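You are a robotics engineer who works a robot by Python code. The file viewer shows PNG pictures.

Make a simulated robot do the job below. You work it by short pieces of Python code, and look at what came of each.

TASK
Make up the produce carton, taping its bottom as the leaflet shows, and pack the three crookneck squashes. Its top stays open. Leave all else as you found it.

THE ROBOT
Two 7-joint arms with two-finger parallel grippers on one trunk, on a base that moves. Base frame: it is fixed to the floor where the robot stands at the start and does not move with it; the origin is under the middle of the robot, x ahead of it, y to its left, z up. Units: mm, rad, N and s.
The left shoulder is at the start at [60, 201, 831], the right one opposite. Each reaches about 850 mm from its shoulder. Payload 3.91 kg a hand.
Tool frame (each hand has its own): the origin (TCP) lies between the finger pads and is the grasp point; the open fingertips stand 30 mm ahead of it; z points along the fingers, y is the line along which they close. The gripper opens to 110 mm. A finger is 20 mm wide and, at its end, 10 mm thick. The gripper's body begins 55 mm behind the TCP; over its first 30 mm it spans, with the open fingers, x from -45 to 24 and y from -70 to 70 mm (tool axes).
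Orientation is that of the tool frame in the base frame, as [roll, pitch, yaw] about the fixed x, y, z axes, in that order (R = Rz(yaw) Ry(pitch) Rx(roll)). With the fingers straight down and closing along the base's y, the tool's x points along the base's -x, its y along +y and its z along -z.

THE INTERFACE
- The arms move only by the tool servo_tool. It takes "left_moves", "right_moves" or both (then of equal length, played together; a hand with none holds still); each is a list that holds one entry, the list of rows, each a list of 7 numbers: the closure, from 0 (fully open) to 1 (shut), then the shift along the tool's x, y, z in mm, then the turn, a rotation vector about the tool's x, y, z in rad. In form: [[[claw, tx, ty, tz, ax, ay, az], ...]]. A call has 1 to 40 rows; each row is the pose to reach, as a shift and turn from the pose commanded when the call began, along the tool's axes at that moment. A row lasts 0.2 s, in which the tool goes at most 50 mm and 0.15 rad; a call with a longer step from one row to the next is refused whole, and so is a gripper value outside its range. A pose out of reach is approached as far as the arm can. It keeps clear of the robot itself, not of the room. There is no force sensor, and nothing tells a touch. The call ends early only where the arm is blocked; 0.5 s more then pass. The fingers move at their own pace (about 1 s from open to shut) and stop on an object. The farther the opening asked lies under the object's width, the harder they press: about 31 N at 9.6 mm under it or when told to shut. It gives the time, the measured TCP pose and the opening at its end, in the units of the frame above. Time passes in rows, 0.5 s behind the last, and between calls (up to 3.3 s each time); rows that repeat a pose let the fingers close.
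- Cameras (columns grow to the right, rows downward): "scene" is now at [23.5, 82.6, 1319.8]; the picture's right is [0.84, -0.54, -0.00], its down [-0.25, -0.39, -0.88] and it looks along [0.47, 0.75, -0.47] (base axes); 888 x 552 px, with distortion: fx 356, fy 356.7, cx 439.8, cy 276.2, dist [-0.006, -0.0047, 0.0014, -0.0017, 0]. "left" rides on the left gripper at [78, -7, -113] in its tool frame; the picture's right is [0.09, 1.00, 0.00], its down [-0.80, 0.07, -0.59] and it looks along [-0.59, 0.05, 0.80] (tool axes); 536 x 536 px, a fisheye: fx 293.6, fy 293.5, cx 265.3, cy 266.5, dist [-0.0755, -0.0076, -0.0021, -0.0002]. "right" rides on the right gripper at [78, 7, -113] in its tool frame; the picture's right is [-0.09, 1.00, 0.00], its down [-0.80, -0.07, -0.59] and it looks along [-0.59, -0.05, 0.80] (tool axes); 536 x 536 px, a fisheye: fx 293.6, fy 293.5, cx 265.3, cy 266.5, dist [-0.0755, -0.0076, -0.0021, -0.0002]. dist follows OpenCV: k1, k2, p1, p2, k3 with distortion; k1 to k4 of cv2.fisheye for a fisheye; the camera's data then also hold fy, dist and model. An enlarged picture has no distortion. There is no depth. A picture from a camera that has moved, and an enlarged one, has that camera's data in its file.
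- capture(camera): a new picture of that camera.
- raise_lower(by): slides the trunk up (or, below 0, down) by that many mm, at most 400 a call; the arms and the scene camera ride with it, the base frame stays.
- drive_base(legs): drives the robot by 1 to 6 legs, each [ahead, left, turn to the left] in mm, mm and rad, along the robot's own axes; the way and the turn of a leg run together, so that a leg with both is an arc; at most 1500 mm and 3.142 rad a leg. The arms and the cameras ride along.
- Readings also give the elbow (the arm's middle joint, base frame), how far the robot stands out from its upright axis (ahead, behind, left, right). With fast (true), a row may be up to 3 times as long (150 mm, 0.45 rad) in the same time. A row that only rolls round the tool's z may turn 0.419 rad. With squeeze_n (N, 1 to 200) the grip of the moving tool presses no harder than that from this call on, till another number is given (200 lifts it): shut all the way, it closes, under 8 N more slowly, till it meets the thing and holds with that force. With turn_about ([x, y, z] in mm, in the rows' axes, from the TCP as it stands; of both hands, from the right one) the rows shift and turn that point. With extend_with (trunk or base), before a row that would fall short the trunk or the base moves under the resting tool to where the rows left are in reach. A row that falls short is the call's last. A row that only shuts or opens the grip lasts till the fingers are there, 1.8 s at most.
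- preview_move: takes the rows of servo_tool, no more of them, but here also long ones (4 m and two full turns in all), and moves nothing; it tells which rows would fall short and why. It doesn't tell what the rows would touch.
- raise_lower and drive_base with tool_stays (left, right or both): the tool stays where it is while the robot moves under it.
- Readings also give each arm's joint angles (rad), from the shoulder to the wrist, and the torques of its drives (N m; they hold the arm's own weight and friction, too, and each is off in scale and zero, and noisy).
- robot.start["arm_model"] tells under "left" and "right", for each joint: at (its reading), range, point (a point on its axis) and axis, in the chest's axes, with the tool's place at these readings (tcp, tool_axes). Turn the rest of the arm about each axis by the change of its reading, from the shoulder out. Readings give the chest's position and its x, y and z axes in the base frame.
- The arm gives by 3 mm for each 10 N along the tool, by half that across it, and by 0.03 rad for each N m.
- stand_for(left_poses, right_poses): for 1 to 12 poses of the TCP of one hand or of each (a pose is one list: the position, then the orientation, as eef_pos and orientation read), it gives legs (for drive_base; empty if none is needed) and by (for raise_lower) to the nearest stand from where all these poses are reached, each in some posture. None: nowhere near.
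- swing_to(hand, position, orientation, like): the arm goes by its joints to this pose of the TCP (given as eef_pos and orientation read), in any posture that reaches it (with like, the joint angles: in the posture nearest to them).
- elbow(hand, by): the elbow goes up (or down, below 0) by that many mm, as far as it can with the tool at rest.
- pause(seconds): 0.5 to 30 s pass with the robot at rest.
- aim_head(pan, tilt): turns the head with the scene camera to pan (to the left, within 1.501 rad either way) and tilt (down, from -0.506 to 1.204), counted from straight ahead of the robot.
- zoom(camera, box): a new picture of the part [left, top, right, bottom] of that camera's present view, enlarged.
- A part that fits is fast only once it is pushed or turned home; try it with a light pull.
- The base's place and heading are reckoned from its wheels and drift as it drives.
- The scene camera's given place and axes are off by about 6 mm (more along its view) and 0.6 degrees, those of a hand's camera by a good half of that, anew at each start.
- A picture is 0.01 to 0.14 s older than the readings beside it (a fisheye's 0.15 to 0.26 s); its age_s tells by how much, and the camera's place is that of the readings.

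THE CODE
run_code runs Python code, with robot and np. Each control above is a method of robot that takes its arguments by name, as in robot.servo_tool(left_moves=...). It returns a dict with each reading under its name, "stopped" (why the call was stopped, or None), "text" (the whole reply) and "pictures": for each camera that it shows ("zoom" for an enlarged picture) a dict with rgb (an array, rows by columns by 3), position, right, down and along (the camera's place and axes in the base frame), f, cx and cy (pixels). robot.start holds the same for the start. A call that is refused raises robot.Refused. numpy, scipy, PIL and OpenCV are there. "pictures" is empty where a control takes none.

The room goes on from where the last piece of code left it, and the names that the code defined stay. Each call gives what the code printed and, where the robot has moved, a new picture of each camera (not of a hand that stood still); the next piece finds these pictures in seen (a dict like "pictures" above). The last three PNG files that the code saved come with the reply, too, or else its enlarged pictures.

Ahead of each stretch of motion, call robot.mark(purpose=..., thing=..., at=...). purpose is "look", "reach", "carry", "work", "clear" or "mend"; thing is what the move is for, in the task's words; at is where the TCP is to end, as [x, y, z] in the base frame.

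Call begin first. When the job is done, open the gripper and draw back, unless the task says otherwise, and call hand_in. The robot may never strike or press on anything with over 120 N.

Request:
begin()

```text
The code runs in /workdir/runs/start0.
time_s: 0.0
left_eef_pos: [387.3, 459.5, 1038.9]
left_orientation: [3.141, -0.001, 3.14]
left_gripper_width: 109.9
left_joint angles: [0.246, 0.195, -0.068, 0.89, -0.34, 1.925, -0.454]
left_joint torques: [-3.3, -9.82, 1.92, -5.11, -0.04, -0.01, -0.05]
left_elbow: [121.5, 330.9, 1138.8]
right_eef_pos: [309.2, 4.0, 1022.7]
right_orientation: [-3.141, 0.001, -3.141]
right_gripper_width: 109.6
right_joint angles: [-0.555, 0.332, 0.515, 1.335, -0.337, 1.819, 1.037]
right_joint torques: [-2.7, -6.87, 2.52, -6.32, -0.03, 0.03, -0.01]
right_elbow: [153.1, -256.0, 1150.6]
trunk travel left (down, up): [-275.0, 315.0]
robot x, y, heading: [1.1, -0.8, 0.0]
stands out: [438.0, 287.0, 529.0, 332.0]
chest position: [1.3, 1.2, 830.9]
chest axes: [[1.0, 0.0, -0.0013], [0.0, 1.0, -0.0009], [0.0013, 0.0009, 1.0]]
head pan, tilt: [1.005, 0.483]
at 0 s; pictures: scene, right, left
```

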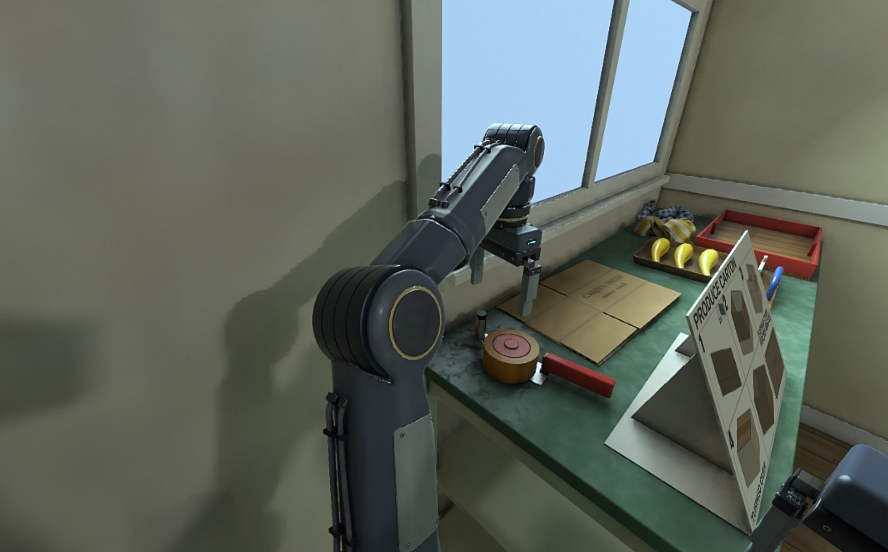

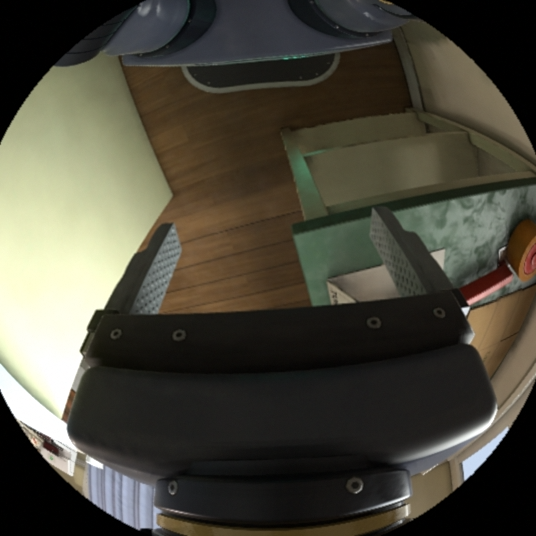

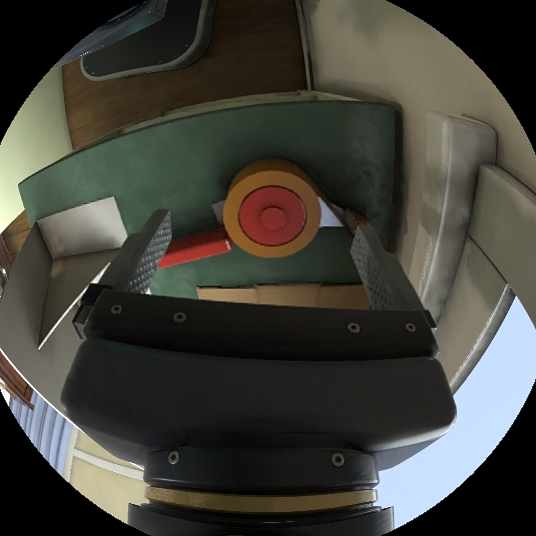

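```python
import json
print(robot.start.keys())
print(robot.start['arm_model'])
for k,v in robot.start['pictures'].items():
    print(k,{a:b for a,b in v.items() if a!='rgb'})
from PIL import Image
r=robot.zoom(camera='scene',box=[660,220,820,540]); Image.fromarray(r['pictures']['zoom']['rgb']).save('z1.png')
print(r['text'])
r=robot.zoom(camera='scene',box=[460,240,700,420]); Image.fromarray(r['pictures']['zoom']['rgb']).save('z2.png')
r=robot.zoom(camera='scene',box=[620,180,840,330]); Image.fromarray(r['pictures']['zoom']['rgb']).save('z3.png')
```

```text
dict_keys(['stopped', 'text', 'time_s', 'left_eef_pos', 'left_orientation', 'left_gripper_width', 'left_joint angles', 'left_joint torques', 'left_elbow', 'right_eef_pos', 'right_orientation', 'right_gripper_width', 'right_joint angles', 'right_joint torques', 'right_elbow', 'trunk travel left (down, up)', 'robot x, y, heading', 'stands out', 'chest position', 'chest axes', 'head pan, tilt', 'pictures', 'arm_model'])
{'left': {'at': [0.24539, 0.19478, -0.06877, 0.88994, -0.34104, 1.9258, -0.45291], 'range': [[-2.25147, 2.25147], [-1.46608, 2.05949], [-2.56563, 2.56563], [0.03491, 2.6529], [-2.86234, 2.86234], [-2.00713, 2.00713], [-3.00197, 3.00197]], 'point': [[59.1, 145.6, -150.8], [58.9, 200.7, 0.5], [77.8, 239.2, 92.4], [122.0, 329.0, 306.7], [206.1, 370.0, 341.6], [384.9, 457.0, 415.7], [385.0, 457.0, 345.7]], 'axis': [[-0.0012, 0.3421, 0.9397], [-0.2425, 0.9115, -0.3321], [-0.1866, -0.3798, -0.9061], [-0.3074, 0.8985, -0.3133], [-0.8426, -0.41, -0.3493], [-0.4376, 0.8992, 0.0001], [-0.0016, -0.0009, 1.0]], 'slides': [False, False, False, False, False, False, False], 'tcp': [385.2, 457.2, 210.7], 'tool_axes': [[-1.0, 0.0, -0.0016], [0.0, 1.0, 0.0009], [0.0016, 0.0009, -1.0]]}, 'right': {'at': [-0.55467, 0.33161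, 0.51452, 1.33483, -0.3372, 1.81933, 1.03725], 'range': [[-2.25147, 2.25147], [-1.46608, 2.05949], [-2.56563, 2.56563], [0.03491, 2.6529], [-2.86234, 2.86234], [-2.00713, 2.00713], [-3.00197, 3.00197]], 'point': [[59.1, -146.8, -151.0], [58.9, -202.1, 0.1], [86.9, -218.8, 96.2], [152.0, -257.6, 320.3], [201.3, -174.3, 345.0], [305.8, 2.6, 397.6], [306.0, 2.7, 327.6]], 'axis': [[0.0012, 0.3437, -0.9391], [-0.527, 0.7983, 0.2915], [0.2755, -0.164, 0.9472], [-0.8544, 0.4099, 0.3195], [0.4928, 0.8341, 0.2479], [-0.8608, 0.509, -0.0011], [0.002, 0.0012, -1.0]], 'slides': [False, False, False, False, False, False, False], 'tcp': [306.2, 2.9, 192.6], 'tool_axes': [[-1.0, 0.0004, -0.002], [0.0004, 1.0, 0.0012], [0.002, 0.0012, -1.0]]}}
scene {'position': array([  23.5,   82.6, 1319.8]), 'right': array([ 8.441e-01, -5.361e-01, -6.000e-04]), 'down': array([-0.2503, -0.393 , -0.8848]), 'along': array([ 0.4741,  0.7471, -0.4659]), 'f': 356.0, 'cx': 439.8, 'cy': 276.2, 'fy': 356.7, 'dist': array([-0.006 , -0.0047,  0.0014, -0.0017,  0.    ]), 'model': 'radial', 'age_s': 0.035}
right {'position': array([ 231.7,   11.1, 1136.3]), 'right': array([ 8.93e-02,  9.96e-01, -6.00e-04]), 'down': array([ 0.8014, -0.0715,  0.5937]), 'along': array([ 0.5913, -0.0535, -0.8047]), 'f': 293.6, 'cx': 265.3, 'cy': 266.5, 'fy': 293.5, 'dist': array([-0.0755, -0.0076, -0.0021, -0.0002]), 'model': 'fisheye', 'age_s': 0.233}
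left {'position': array([ 311. ,  452.2, 1151.1]), 'right': array([-8.770e-02,  9.961e-01,  1.000e-04]), 'down': array([0.8013, 0.0704, 0.5941]), 'along': array([ 0.5919,  0.0522, -0.8043]), 'f': 293.6, 'cx': 265.3, 'cy': 266.5, 'fy': 293.5, 'dist': array([-0.0755, -0.0076, -0.0021, -0.0002]), 'model': 'fisheye', 'age_s': 0.205}
1.68 times; it has an f, cx and cy of its own
at 0 s; pictures: z1.png, z2.png, z3.png
```

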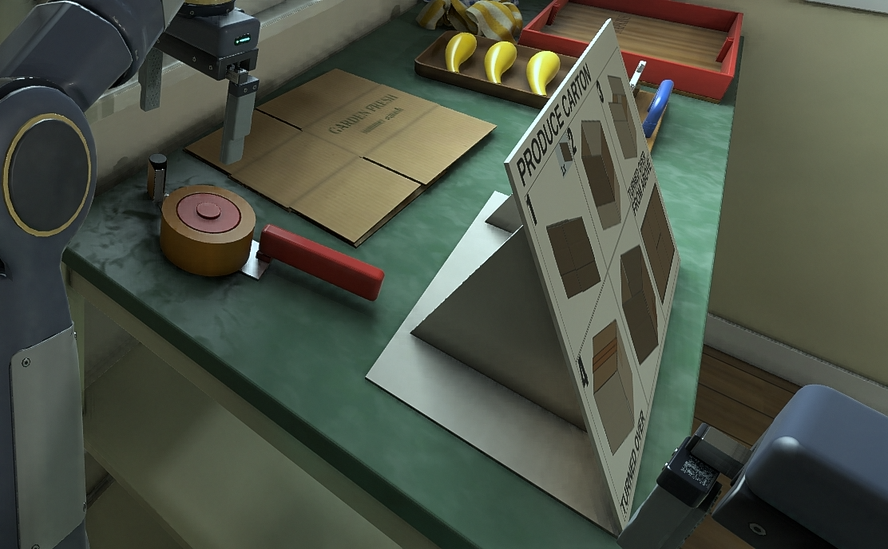

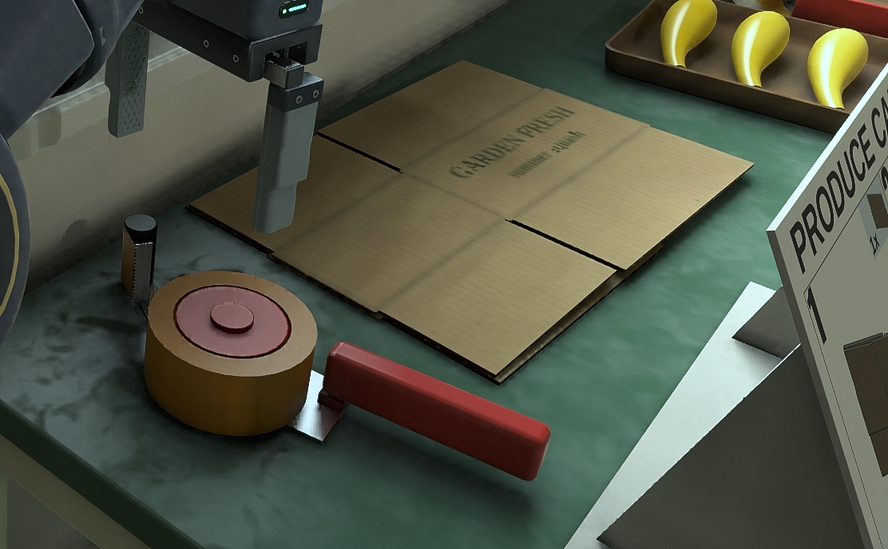

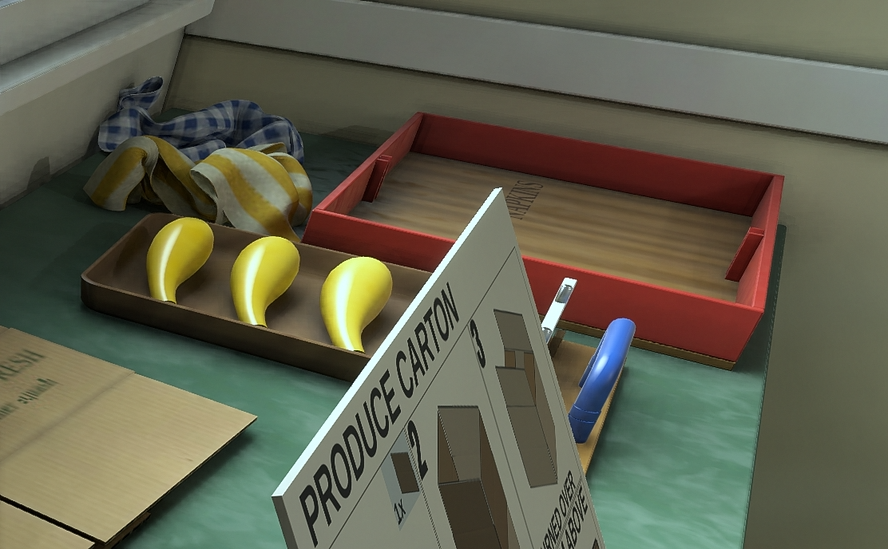

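```python
import cv2
from scipy.spatial.transform import Rotation as Rot
np.set_printoptions(precision=3,suppress=True,linewidth=150)
def ray(cam,u,v):
    f=cam['f'];fy=cam.get('fy',f)
    K=np.array([[f,0,cam['cx']],[0,fy,cam['cy']],[0,0,1.]])
    p=np.array([[[u,v]]],float)
    m=cam.get('model')
    if m=='fisheye':
        xd=(u-cam['cx'])/f; yd=(v-cam['cy'])/fy
        td=np.hypot(xd,yd); k=cam['dist']; t=td
        for _ in range(30):
            g=t*(1+k[0]*t**2+k[1]*t**4+k[2]*t**6+k[3]*t**8)-td
            dg=1+3*k[0]*t**2+5*k[1]*t**4+7*k[2]*t**6+9*k[3]*t**8
            t-=g/dg
        s=np.sin(t)/max(td,1e-9)
        d=np.array([xd*s,yd*s,np.cos(t)])
    elif m is not None and cam.get('dist') is not None:
        x,y=cv2.undistortPoints(p,K,np.array(cam['dist'],float))[0,0]; d=np.array([x,y,1.])
    else:
        d=np.array([(u-cam['cx'])/f,(v-cam['cy'])/fy,1.])
    w=d[0]*np.array(cam['right'])+d[1]*np.array(cam['down'])+d[2]*np.array(cam['along'])
    return np.array(cam['position'],float),w/np.linalg.norm(w)
def onz(cam,u,v,z):
    o,d=ray(cam,u,v); return o+d*(z-o[2])/d[2]
def onplane(cam,u,v,p0,n):
    o,d=ray(cam,u,v); n=np.array(n,float); return o+d*((np.array(p0)-o)@n)/(d@n)
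def proj(cam,P):
    P=np.atleast_2d(np.array(P,float))-np.array(cam['position'])
    x=P@np.array(cam['right']);y=P@np.array(cam['down']);z=P@np.array(cam['along'])
    f=cam['f'];fy=cam.get('fy',f);m=cam.get('model')
    if m=='fisheye':
        r=np.hypot(x,y);t=np.arctan2(r,z);k=cam['dist']
        td=t*(1+k[0]*t**2+k[1]*t**4+k[2]*t**6+k[3]*t**8)
        s=td/np.maximum(r,1e-9); a=x*s;b=y*s
    elif m is not None and cam.get('dist') is not None:
        a=x/z;b=y/z;k1,k2,p1,p2,k3=cam['dist'];r2=a*a+b*b
        g=1+k1*r2+k2*r2**2+k3*r2**3
        a,b=a*g+2*p1*a*b+p2*(r2+2*a*a), b*g+p1*(r2+2*b*b)+2*p2*a*b
    else: a=x/z;b=y/z
    return np.stack([cam['cx']+f*a,cam['cy']+fy*b],-1)
def tri(*obs):
    A=np.zeros((3,3));b=np.zeros(3);R=[]
    for cam,u,v in obs:
        o,d=ray(cam,u,v);M=np.eye(3)-np.outer(d,d);A+=M;b+=M@o;R.append((o,M))
    p=np.linalg.solve(A,b)
    return p,[round(float(np.linalg.norm(M@(p-o))),1) for o,M in R]
def zoom(c,box,name=None):
    z=robot.zoom(camera=c,box=box)['pictures']['zoom']
    if name: Image.fromarray(z['rgb']).save(name)
    return z
S0=robot.start['pictures']
print('hub',tri((S0['scene'],512,343),(S0['left'],272,217)))
print('table corner',tri((S0['scene'],425,370),(S0['left'],399,103)))
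za=zoom('scene',[680,220,800,360],'z1.png')
zb=zoom('scene',[690,340,800,530],'z2.png')
zc=zoom('left',[150,120,410,330],'z3.png')
print({a:b for a,b in zc.items() if a!='rgb'})
```

```text
hub (array([441.38 , 472.384, 883.267]), [3.6, 3.6])
table corner (array([307.676, 617.846, 776.315]), [15.9, 15.9])
{'position': array([ 311. ,  452.2, 1151.1]), 'right': array([-0.088,  0.996,  0.   ]), 'down': array([0.801, 0.07 , 0.594]), 'along': array([ 0.592,  0.052, -0.804]), 'f': 482.7, 'cx': 230.4, 'cy': 362.7, 'age_s': 0.205}
at 0 s; pictures: z1.png, z2.png, z3.png
```

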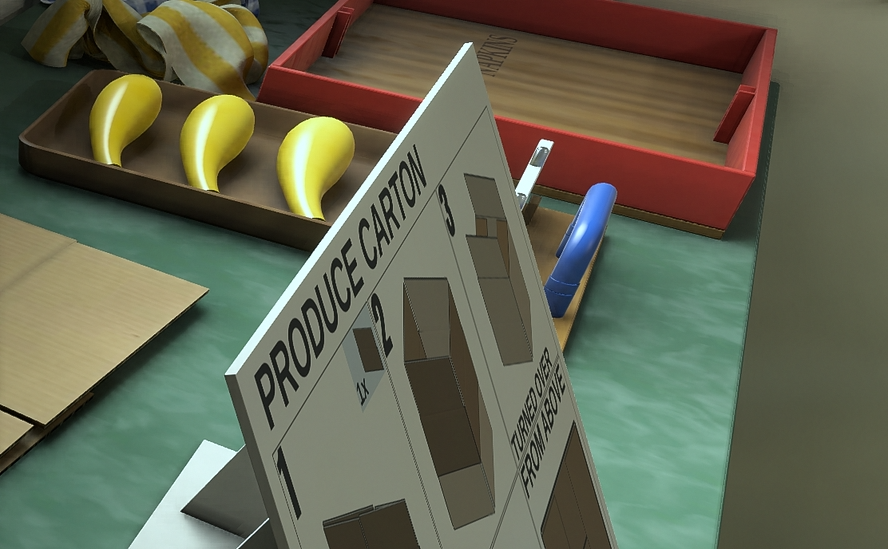

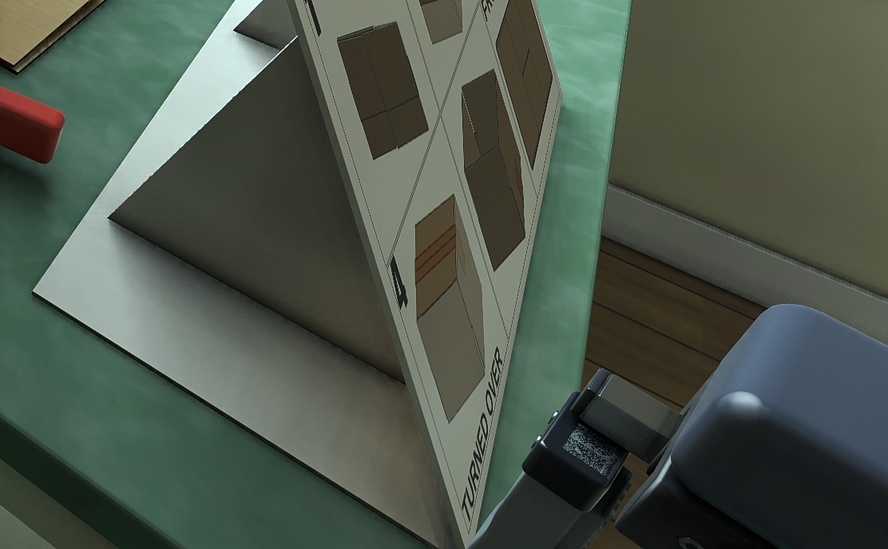

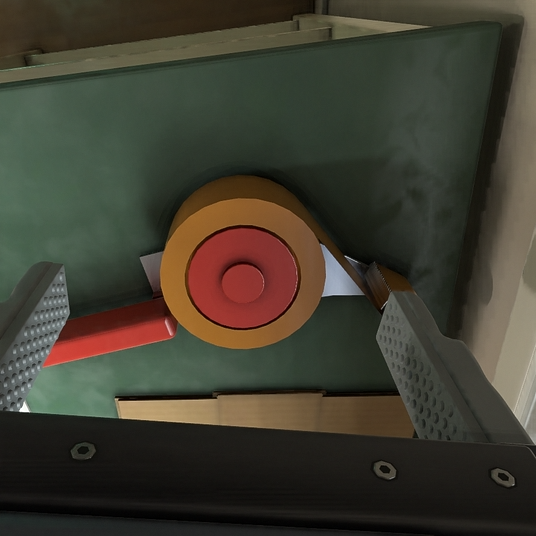

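```python
zd=zoom('scene',[460,240,700,420])
print('carton corner near-right',tri((zd,498,379),(zc,116,397)))
print('hub',tri((zd,232,316),(zc,242,283)))
print('table corner front', tri((S0['right'],293,225),(S0['left'],19,184)))
ze=zoom('scene',[410,300,560,440],'z1.png')
zf=zoom('right',[260,180,536,330],'z2.png')
for z in (800,820,840):
    print(z,[onz(S0['scene'],u,v,z).round() for u,v in [(425,368),(800,420),(822,228),(605,444),(750,535),(787,372),(600,364),(681,295),(586,260),(500,308),(633,255)]])
    print(z,onz(S0['right'],293,225,z),onz(S0['left'],19,184,z),onz(S0['left'],399,103,z))
```

```text
carton corner near-right (array([592.76 , 377.007, 827.976]), [1.7, 1.7])
hub (array([443.035, 473.589, 880.589]), [5.1, 5.1])
table corner front (array([417.416,  29.709, 806.206]), [5.1, 5.1])
800 [array([304., 584., 800.]), array([804., 104., 800.]), array([2195.,  407.,  800.]), array([465., 266., 800.]), array([507.,  74., 800.]), array([938., 163., 800.]), array([626., 393., 800.]), array([1075.,  448.,  800.]), array([1041.,  747.,  800.]), array([591., 675., 800.]), array([1219.,  684.,  800.])]
800 [415.08   30.691 800.   ] [424.618  18.353 800.   ] [298.82  620.644 800.   ]
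820 [array([294., 564., 820.]), array([774., 103., 820.]), array([2112.,  395.,  820.]), array([448., 259., 820.]), array([489.,  74., 820.]), array([903., 160., 820.]), array([603., 381., 820.]), array([1035.,  434.,  820.]), array([1002.,  722.,  820.]), array([569., 653., 820.]), array([1173.,  661.,  820.])]
820 [404.175  29.526 820.   ] [418.146  43.067 820.   ] [299.514 611.049 820.   ]
840 [array([283., 545., 840.]), array([744., 102., 840.]), array([2028.,  382.,  840.]), array([431., 252., 840.]), array([470.,  74., 840.]), array([868., 157., 840.]), array([580., 369., 840.]), array([994., 420., 840.]), array([963., 696., 840.]), array([547., 630., 840.]), array([1127.,  638.,  840.])]
840 [393.269  28.36  840.   ] [411.674  67.781 840.   ] [300.208 601.454 840.   ]
at 0 s; pictures: z1.png, z2.png
```

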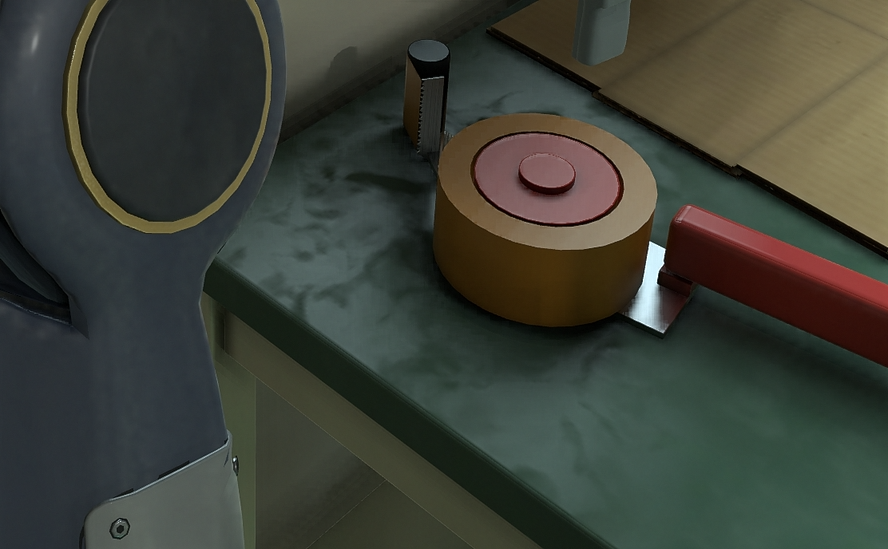

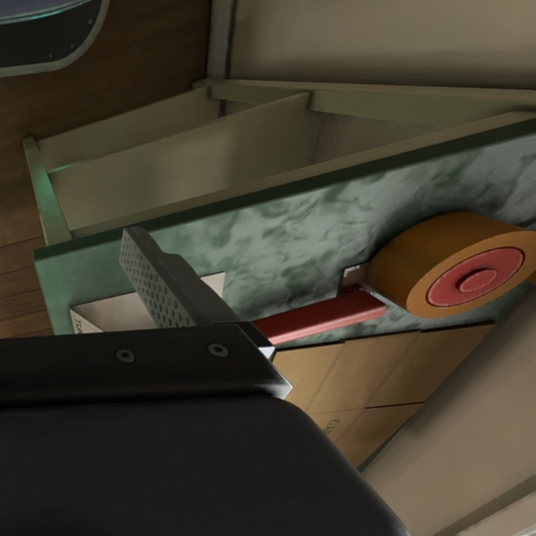

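```python
robot.mark(purpose='look',thing='floor in front of the table',at=[309,4,1023])
r=robot.aim_head(pan=-0.55,tilt=0.6); print(r['text'])
```

```text
time_s: 2.0
left_eef_pos: [387.1, 459.4, 1038.9]
left_orientation: [-3.14, -0.001, 3.14]
left_gripper_width: 109.9
left_joint angles: [0.246, 0.195, -0.07, 0.89, -0.34, 1.927, -0.454]
left_joint torques: [-3.25, -9.92, 2.0, -5.04, -0.05, 0.0, -0.05]
left_elbow: [123.3, 326.4, 1135.9]
right_eef_pos: [308.9, 3.7, 1022.7]
right_orientation: [-3.14, -0.001, -3.141]
right_gripper_width: 109.6
right_joint angles: [-0.555, 0.332, 0.515, 1.335, -0.337, 1.82, 1.037]
right_joint torques: [-2.81, -7.18, 2.64, -6.0, -0.01, 0.07, 0.03]
right_elbow: [152.6, -257.5, 1154.0]
trunk travel left (down, up): [-275.0, 315.0]
robot x, y, heading: [1.1, -0.8, 0.0]
stands out: [438.0, 287.0, 529.0, 332.0]
chest position: [1.3, 1.2, 830.9]
chest axes: [[1.0, 0.0, -0.0013], [0.0, 1.0, -0.0008], [0.0013, 0.0008, 1.0]]
head pan, tilt: [-0.548, 0.599]
at 2 s; pictures: scene
```

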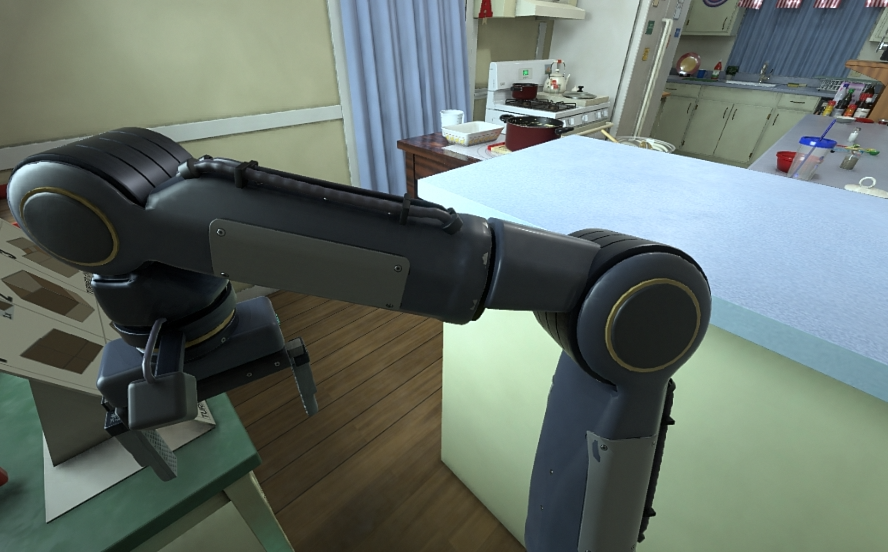

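```python
S1=seen['scene']
print({a:b for a,b in S1.items() if a!='rgb'})
c0=onz(S1,442,461,0);print('counter floor corner',c0, onz(S1,530,551,0))
# vertical through c0
for z in (900,950,1000,1050,1100):
    print(z,onz(S1,418,180,z).round(),onz(S1,578,136,z).round(),onz(S1,887,352,z).round(),onz(S1,887,197,z).round(),onz(S1,720,301,z).round())
print('table corner',onz(S1,259,455,818),onz(S1,227,394,818),onz(S1,130,535,818))
print(tri((S1,259,455),(S0['right'],293,225),(S0['left'],19,184)))
print('right cam floor corner',onz(S0['right'],173,195,0),onz(S0['right'],121,58,0), onz(S0['right'],150,135,0))
print('base', [onz(S0['right'],u,v,150).round() for u,v in [(182,68),(195,86),(215,92),(300,88),(330,77),(340,56)]])
```

```text
{'position': array([  51.4,  -47.5, 1308.9]), 'right': array([-0.521, -0.854,  0.001]), 'down': array([-0.482,  0.293, -0.826]), 'along': array([ 0.705, -0.431, -0.564]), 'f': 356.0, 'cx': 439.8, 'cy': 276.2, 'fy': 356.7, 'dist': array([-0.006, -0.005,  0.001, -0.002,  0.   ]), 'model': 'radial', 'age_s': 0.045}
counter floor corner [ 647.329 -423.261    0.   ] [ 267.912 -507.762    0.   ]
900 [1091. -596.  900.] [ 1245. -1566.   900.] [  11. -861.  900.] [  206. -1817.   900.] [ 221. -766.  900.]
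950 [ 964. -529.  950.] [ 1099. -1380.   950.] [  16. -761.  950.] [  187. -1601.   950.] [ 201. -678.  950.]
1000 [ 836. -462. 1000.] [  953. -1194.  1000.] [  21. -662. 1000.] [  168. -1384.  1000.] [ 180. -590. 1000.]
1050 [ 709. -395. 1050.] [  807. -1009.  1050.] [  26. -563. 1050.] [  150. -1168.  1050.] [ 159. -502. 1050.]
1100 [ 582. -328. 1100.] [ 661. -823. 1100.] [  31. -463. 1100.] [ 131. -952. 1100.] [ 138. -414. 1100.]
table corner [416.291  27.449 818.   ] [553.708  55.72  818.   ] [390.928 176.109 818.   ]
(array([418.782,  29.496, 807.936]), [4.1, 7.1, 3.1])
right cam floor corner [ 648.72  -427.396    0.   ] [ -51.152 -561.895    0.   ] [ 358.616 -474.602    0.   ]
base [array([ 114., -257.,  150.]), array([ 196., -220.,  150.]), array([ 232., -155.,  150.]), array([246., 123., 150.]), array([203., 227., 150.]), array([118., 268., 150.])]
at 2 s; pictures: none, as the robot has not moved
```

```python
robot.mark(purpose='look',thing='way round the counter',at=[309,4,1023])
r=robot.aim_head(pan=-1.5,tilt=0.45); print(r['head pan, tilt'])
```

```text
[-1.501, 0.452]
at 4 s; pictures: scene
```

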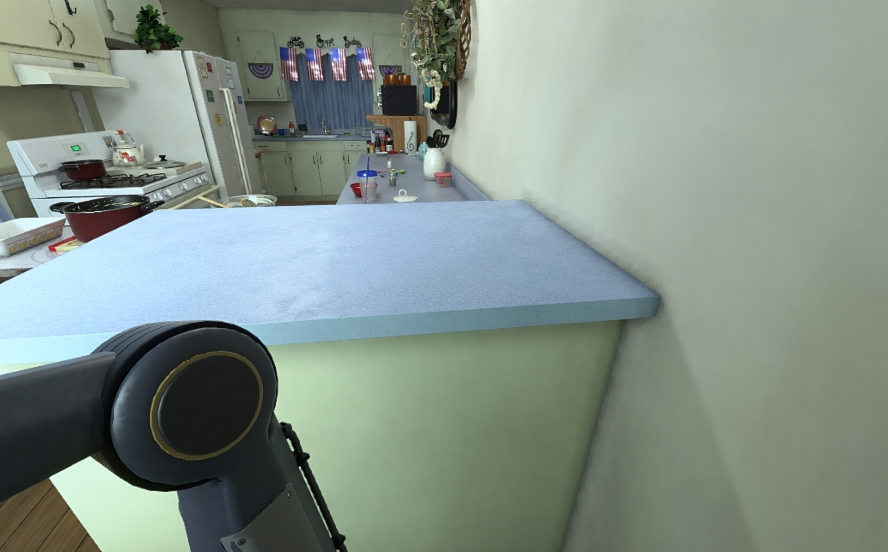

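```python
S2=seen['scene']
zr=zoom('right',[130,0,400,130],'z1.png')
zl=zoom('left',[50,0,250,130],'z2.png')
for n,(u,v) in dict(s1=(660,249),s2=(683,256),s3=(708,262)).items(): print(n,onz(S0['scene'],u,v,850))
print(tri((S1,418,180),(S2,-0,283)))
print(tri((S1,578,136),(S2,157,210)))
for z in (1000,1050,1100): print(z,[onz(S2,u,v,z).round() for u,v in [(660,296),(522,200),(157,210),(0,340)]])
```

```text
s1 [1226.439  606.394  850.   ]
s2 [1233.504  535.92   850.   ]
s3 [1253.421  471.011  850.   ]
(array([-646.226,  303.7  , 1560.724]), [24.1, 24.1])
(array([ 675.236, -840.477, 1100.773]), [5.4, 5.4])
1000 [array([-394., -707., 1000.]), array([ -236., -1434.,  1000.]), array([ 1017., -1206.,  1000.]), array([ 683., -490., 1000.])]
1050 [array([-336., -612., 1050.]), array([ -202., -1227.,  1050.]), array([  856., -1034.,  1050.]), array([ 574., -429., 1050.])]
1100 [array([-279., -518., 1100.]), array([ -169., -1020.,  1100.]), array([ 695., -862., 1100.]), array([ 465., -368., 1100.])]
at 4 s; pictures: z1.png, z2.png
```

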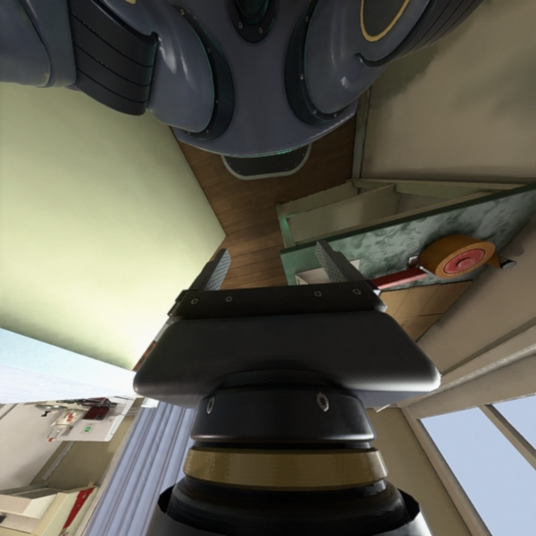

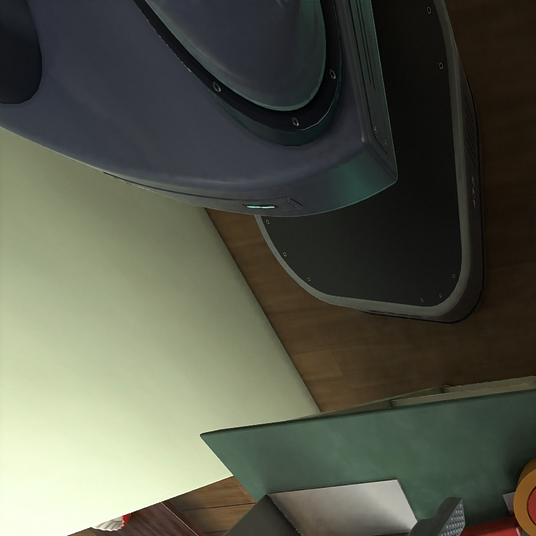

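```python
import matplotlib
print('mpl ok')
```

```text
Traceback (most recent call last):
  File "code8", line 2, in <module>
    import matplotlib
ModuleNotFoundError: No module named 'matplotlib'
at 4 s; pictures: none, as the robot has not moved
```

```python
def ortho(cam,z,x0,x1,y0,y1,res=1.0,grid=100,ang=0,org=(0,0)):
    # image: up = +x (or +u), left = +y
    xs=np.arange(x1,x0,-res); ys=np.arange(y1,y0,-res)
    X,Y=np.meshgrid(xs,ys,indexing='ij')
    c,s=np.cos(ang),np.sin(ang)
    P=np.stack([org[0]+c*X-s*Y,org[1]+s*X+c*Y,np.full_like(X,z)],-1).reshape(-1,3)
    uv=proj(cam,P).astype(np.float32).reshape(X.shape+(2,))
    if cam.get('model')!='fisheye':
        d=((P-cam['position'])@cam['along']).reshape(X.shape); uv[d<1]=-10
    im=cv2.remap(np.ascontiguousarray(cam['rgb']),uv[...,0],uv[...,1],cv2.INTER_CUBIC)
    if grid:
        for g in np.arange(np.ceil(x0/grid)*grid,x1,grid):
            r=int(round((x1-g)/res)); cv2.line(im,(0,r),(12,r),(0,255,255),1); cv2.putText(im,str(int(g)),(14,r+4),0,0.4,(0,255,255),1)
            for h in np.arange(np.ceil(y0/grid)*grid,y1,grid):
                cc=int(round((y1-h)/res)); cv2.drawMarker(im,(cc,r),(0,255,255),cv2.MARKER_CROSS,5,1)
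        for h in np.arange(np.ceil(y0/grid)*grid,y1,grid):
            cc=int(round((y1-h)/res)); cv2.putText(im,str(int(h)),(cc-12,12),0,0.4,(0,255,255),1)
    return im
def save(n,im): Image.fromarray(im).save(n)
def bright(im,g=0.6): return (255*(im/255.)**g).astype(np.uint8)
rows=[]
for z in (150,300):
    rows.append(np.hstack([ortho(S0['left'],z,-200,400,-400,400,1.5),ortho(S0['right'],z,-200,400,-400,400,1.5)]))
save('z1.png',bright(np.vstack(rows)))
save('z2.png',bright(np.hstack([ortho(S0['right'],0,-200,900,-700,800,2),])))
```

```text
at 4 s; pictures: z1.png, z2.png
```

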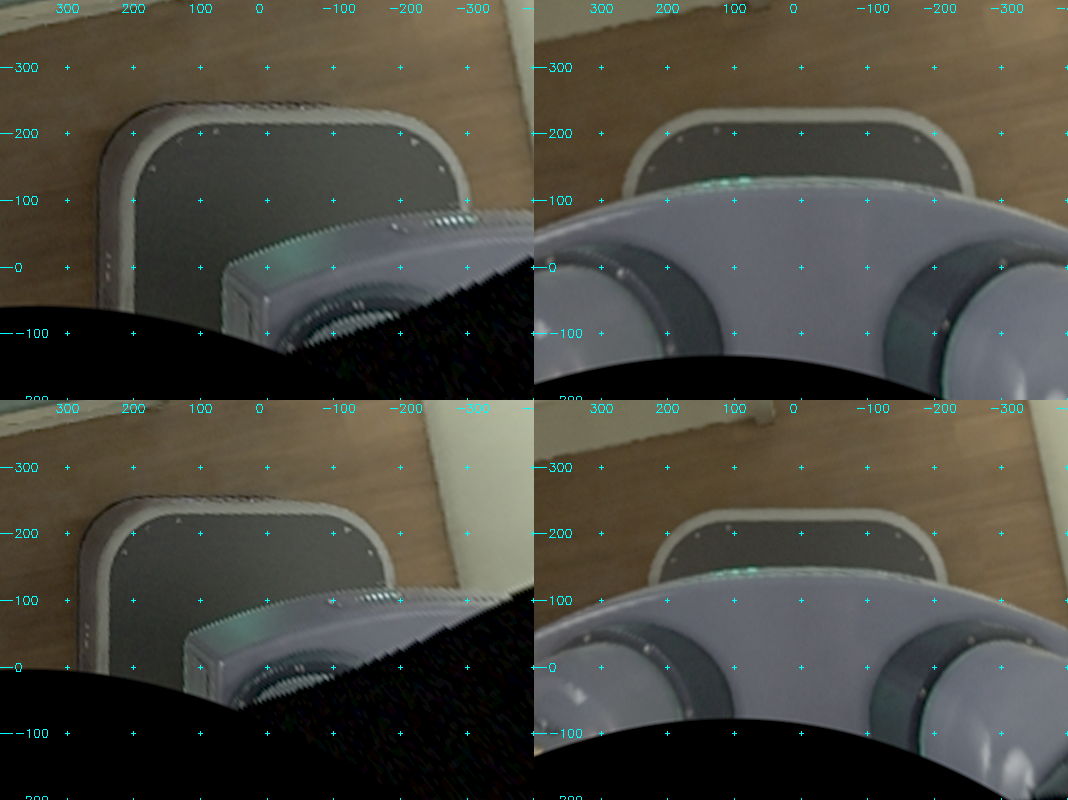

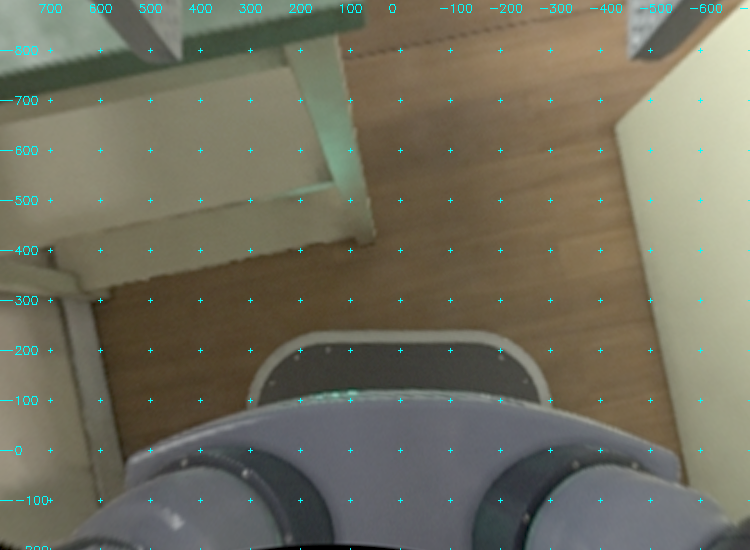

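```python
A=np.radians(11.3)
def mk(A):
    global U,V,Z
    U=np.array([np.cos(A),np.sin(A),0]);V=np.array([-np.sin(A),np.cos(A),0]);Z=np.array([0,0,1.])
mk(A)
def uv(p): p=np.array(p,float); return np.array([p@U,p@V,p[2]])
def xy(u,v,z): return u*U+v*V+z*Z
print('counter floor',uv(onz(S0['right'],173,195,0)),uv(onz(S0['right'],121,58,0)),uv(onz(S1,442,461,0)),uv(onz(S1,530,551,0)))
w1=onplane(S2,624,322,xy(0,-545,0),V); w2=onplane(S2,561,550,xy(0,-545,0),V); print('wall line',uv(w1),uv(w2))
for p in [(660,296),(655,317),(522,200)]: print(uv(onplane(S2,*p,w1,U)))
for z in (1040,1060,1080,1100):print(z,uv(onz(S2,660,296,z)),uv(onz(S2,0,340,z)),uv(onz(S1,418,180,z)),uv(onz(S1,887,352,z)))
save('z1.png',bright(ortho(S0['right'],0,250,750,-700,150,0.8,50,A)))
save('z2.png',bright(ortho(S0['left'],0,250,750,-700,150,0.8,50,A)))
save('z3.png',bright(ortho(S1,0,250,750,-700,150,0.8,50,A)))
```

```text
counter floor [ 552.398 -546.225    0.   ] [-160.262 -540.98     0.   ] [ 551.844 -541.897    0.   ] [ 163.224 -550.415    0.   ]
wall line [-407.269 -545.     997.835] [-404.805 -545.     325.836]
[-407.269 -488.384 1078.326]
[-407.269 -485.828 1044.83 ]
[ -407.269 -1078.613  1071.633]
1040 [-464.836 -550.826 1040.   ] [ 498.214 -549.216 1040.   ] [ 640.567 -544.199 1040.   ] [ -90.062 -575.952 1040.   ]
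1060 [-434.795 -518.241 1060.   ] [ 460.195 -516.745 1060.   ] [ 595.98  -507.937 1060.   ] [ -80.307 -537.327 1060.   ]
1080 [-404.754 -485.656 1080.   ] [ 422.176 -484.273 1080.   ] [ 551.393 -471.675 1080.   ] [ -70.552 -498.703 1080.   ]
1100 [-374.713 -453.071 1100.   ] [ 384.157 -451.802 1100.   ] [ 506.806 -435.412 1100.   ] [ -60.797 -460.079 1100.   ]
at 4 s; pictures: z1.png, z2.png, z3.png
```

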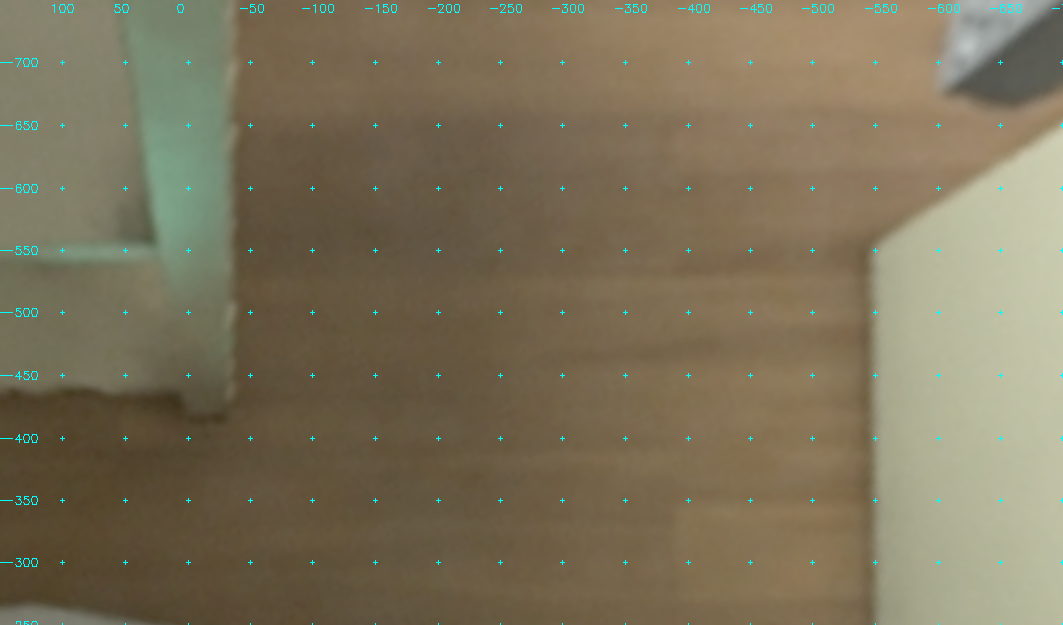

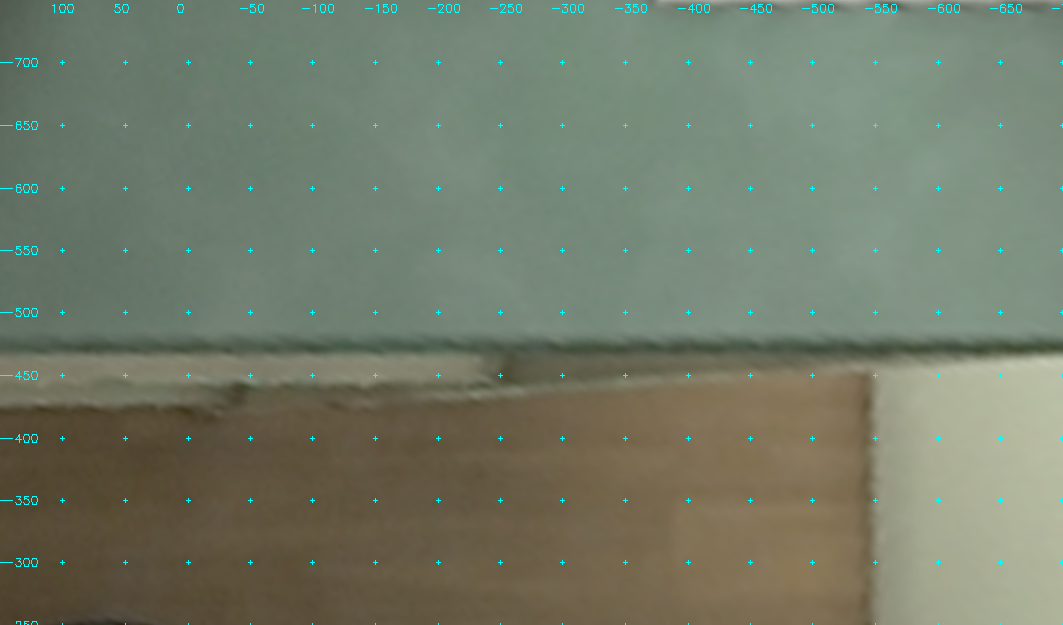

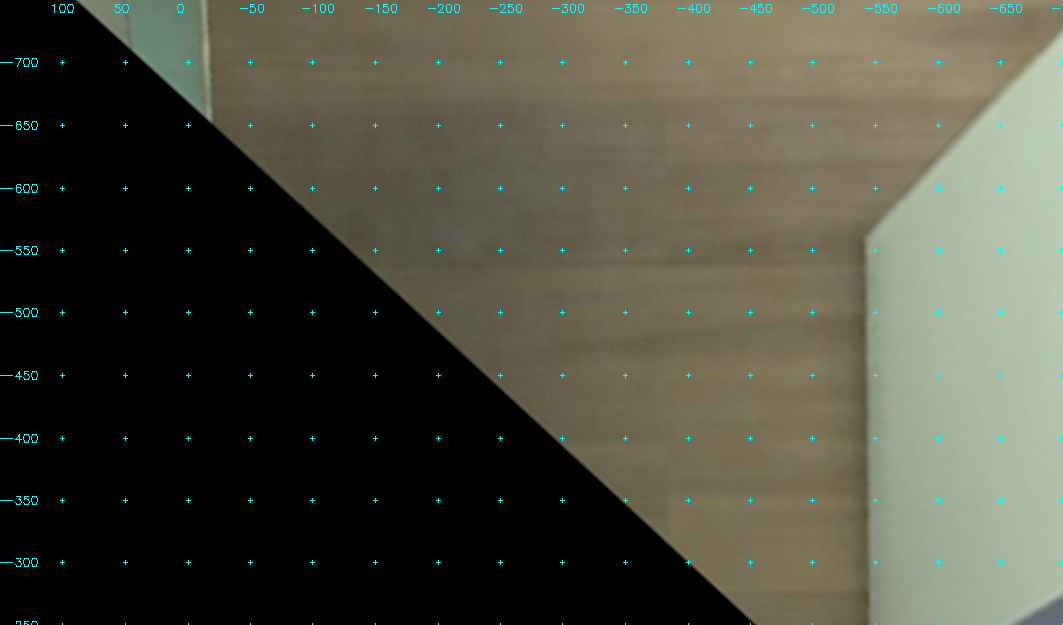

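```python
zt=zoom('scene',[400,180,840,552]) if False else None
save('z1.png',bright(ortho(S0['scene'],820,350,2200,-150,650,1.8,100,A),0.75))
save('z2.png',bright(ortho(zd,826,600,1200,150,650,0.7,50,A),0.75))
# leaflet plane
c_bl=onz(S0['scene'],750,533,822); c_br=onz(S0['scene'],787,373,822)
print(uv(c_bl),uv(c_br))
tl=onplane(S0['scene'],688,317,c_bl,U); tr=onplane(S0['scene'],748,231,c_br,U); print(uv(tl),uv(tr))
def planeview(cam,o,ex,ey,w,h,res):
    X,Y=np.meshgrid(np.arange(0,w,res),np.arange(0,h,res))
    P=(o+X[...,None]*ex+Y[...,None]*ey).reshape(-1,3)
    q=proj(cam,P).astype(np.float32).reshape(X.shape+(2,))
    return cv2.remap(np.ascontiguousarray(cam['rgb']),q[...,0],q[...,1],cv2.INTER_CUBIC)
ex=(c_br-c_bl);w=np.linalg.norm(ex);ex/=w;ey=c_bl-tl;h=np.linalg.norm(ey);ey/=h;print(w,h)
ia=planeview(za,tl-10*ex-10*ey,ex,ey,w+20,h+20,0.4);ib=planeview(zb,tl-10*ex-10*ey,ex,ey,w+20,h+20,0.4)
save('z3.png',bright(np.where(ia.sum(-1,keepdims=True)>0,ia,ib),0.7))
```

```text
[494.621 -22.148 822.   ] [909.692 -20.082 822.   ]
[ 494.621  125.107 1080.956] [ 909.692  128.705 1081.583]
415.0763495567749 297.89619761799764
at 4 s; pictures: z1.png, z2.png, z3.png
```

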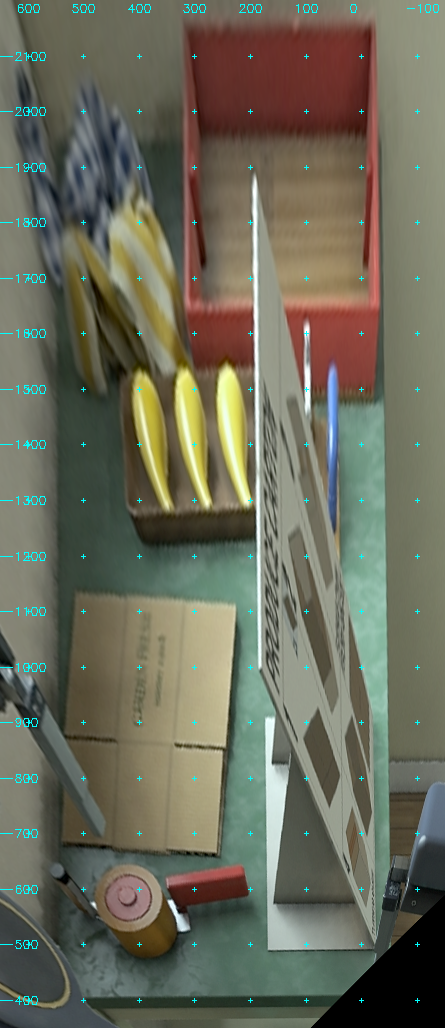

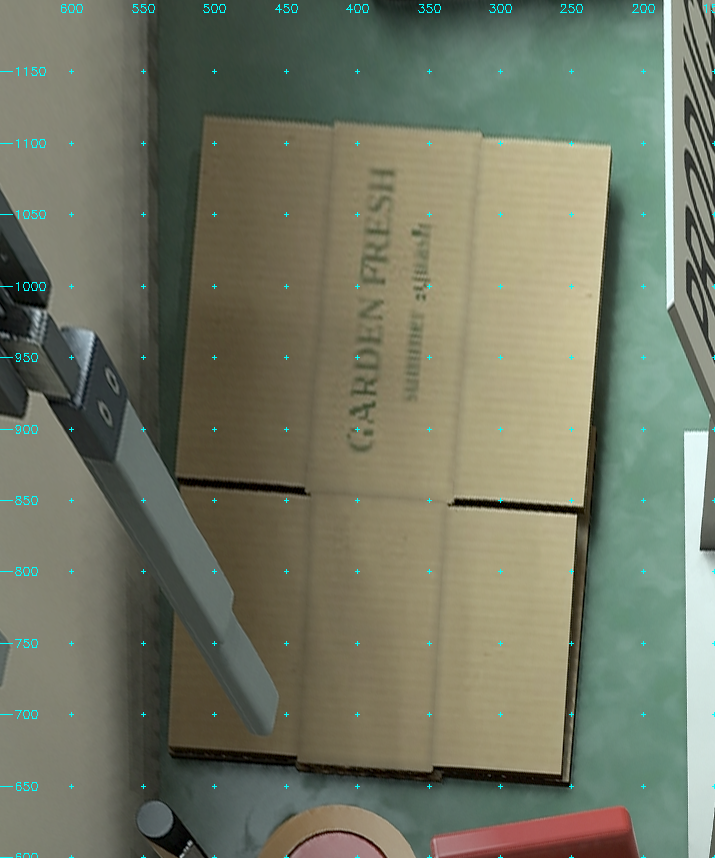

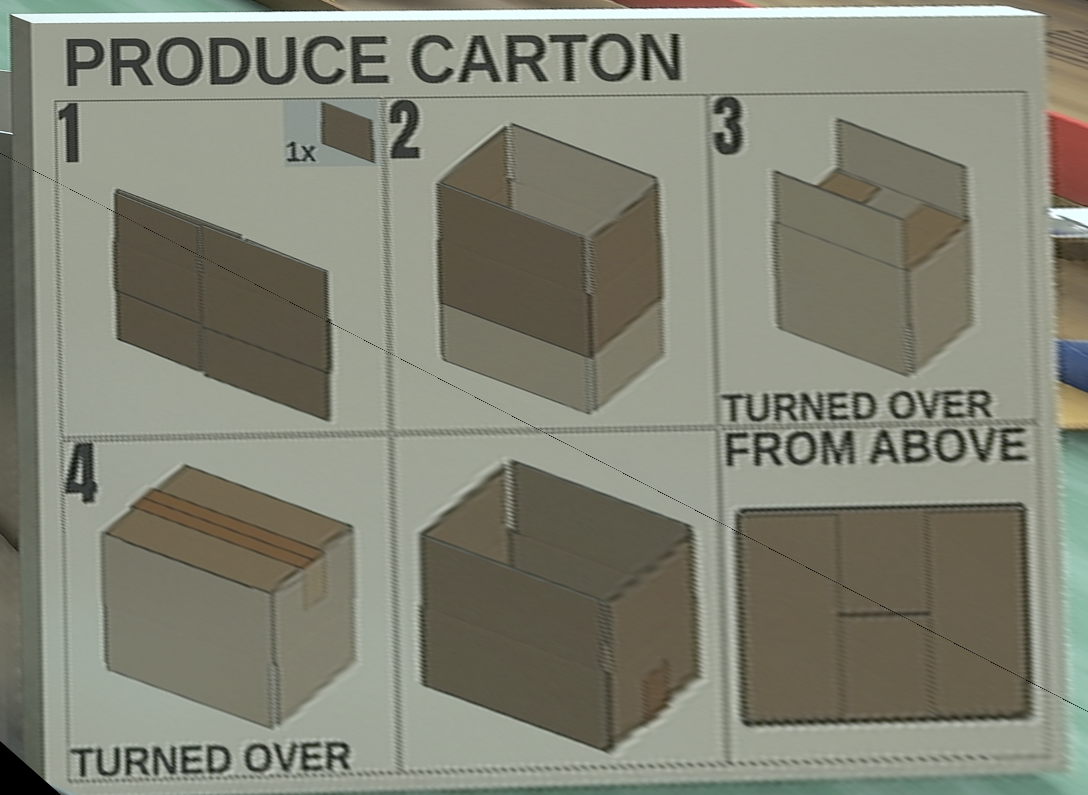

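```python
print([m for m in dir(robot) if not m.startswith('_')])
def pose(p,R): return list(map(float,p))+list(map(float,Rot.from_matrix(R).as_euler('xyz')))
def Rzy(z,y):
    z=np.array(z,float);z/=np.linalg.norm(z);y=np.array(y,float);y-=z*(y@z);y/=np.linalg.norm(y);return np.stack([np.cross(y,z),y,z],1)
for nm,p in dict(s1=(1350,350,850),s3=(1350,220,850),cart=(900,380,850),disp=(570,270,850)).items():
    for hand in ('left','right'):
        try:
            r=robot.stand_for(**{hand+'_poses':[pose(xy(*p),Rzy(-Z,V))]})
            print(nm,hand,r['text'])
        except Exception as e: print(nm,hand,e)
```

```text
['Refused', 'start']
s1 left legs: [[1125.0, -150.0, 0.0]]
by: 200.0
s1 right legs: None
by: None
s3 left legs: [[975.0, -150.0, 0.0]]
by: 100.0
s3 right legs: [[1050.0, -150.0, 0.0], [0.0, 0.0, 1.571]]
by: 200.0
cart left legs: [[975.0, -150.0, 0.0], [0.0, 0.0, 0.262]]
by: 200.0
cart right legs: None
by: None
disp left legs: []
by: 100.0
disp right legs: [[75.0, 150.0, 0.0], [0.0, 0.0, 0.262]]
by: 200.0
at 4 s; pictures: scene
```

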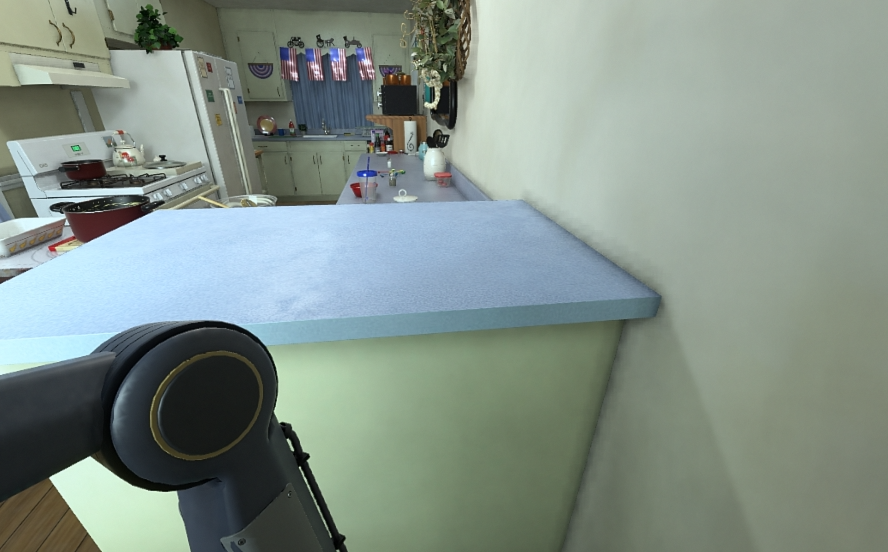

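```python
def view(cam,target,fov=50,n=700,up=Z):
    o=np.array(cam['position'],float);a=np.array(target,float)-o;a/=np.linalg.norm(a)
    r=np.cross(a,up);r/=np.linalg.norm(r);d=np.cross(a,r)
    f=n/2/np.tan(np.radians(fov/2))
    X,Y=np.meshgrid(np.arange(n)-n/2,np.arange(n)-n/2)
    P=(o+1000*(a+X[...,None]/f*r+Y[...,None]/f*d)).reshape(-1,3)
    q=proj(cam,P).astype(np.float32).reshape(X.shape+(2,))
    if cam.get('model')!='fisheye':
        dd=((P-cam['position'])@cam['along']).reshape(X.shape); q[dd<1]=-10
    im=cv2.remap(np.ascontiguousarray(cam['rgb']),q[...,0],q[...,1],cv2.INTER_CUBIC)
    return dict(rgb=im,position=o,right=r,down=d,along=a,f=f,cx=n/2,cy=n/2)
def draw(cam,pts,col=(255,0,0),im=None):
    im=np.ascontiguousarray(cam['rgb']).copy() if im is None else im
    for q in proj(cam,pts):
        if np.all(np.abs(q)<1e4): cv2.drawMarker(im,(int(round(q[0])),int(round(q[1]))),col,cv2.MARKER_CROSS,9,1)
    return im
z=zoom('left',[70,10,220,90]); print({a:b for a,b in z.items() if a!='rgb'}); save('z1.png',bright(z['rgb']))
z2=zoom('right',[170,50,350,100]); print({a:b for a,b in z2.items() if a!='rgb'}); save('z2.png',bright(z2['rgb']))
vv=view(S0['right'],[60,0,700],100,800); save('z3.png',bright(draw(vv,[[60,201,831],[60,-201,831],[60,146,680],[60,-146,680]])))
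```

```text
{'position': array([ 310.9,  452.2, 1151.2]), 'right': array([-0.088,  0.996, -0.001]), 'down': array([0.802, 0.071, 0.593]), 'along': array([ 0.591,  0.052, -0.805]), 'f': 273.6, 'cx': 586.6, 'cy': 586.6, 'age_s': 0.18}
{'position': array([ 231.6,   10.9, 1136.4]), 'right': array([ 0.089,  0.996, -0.002]), 'down': array([ 0.802, -0.071,  0.593]), 'along': array([ 0.591, -0.054, -0.805]), 'f': 614.5, 'cx': 285.9, 'cy': 795.5, 'age_s': 0.241}
at 4 s; pictures: z1.png, z2.png, z3.png
```

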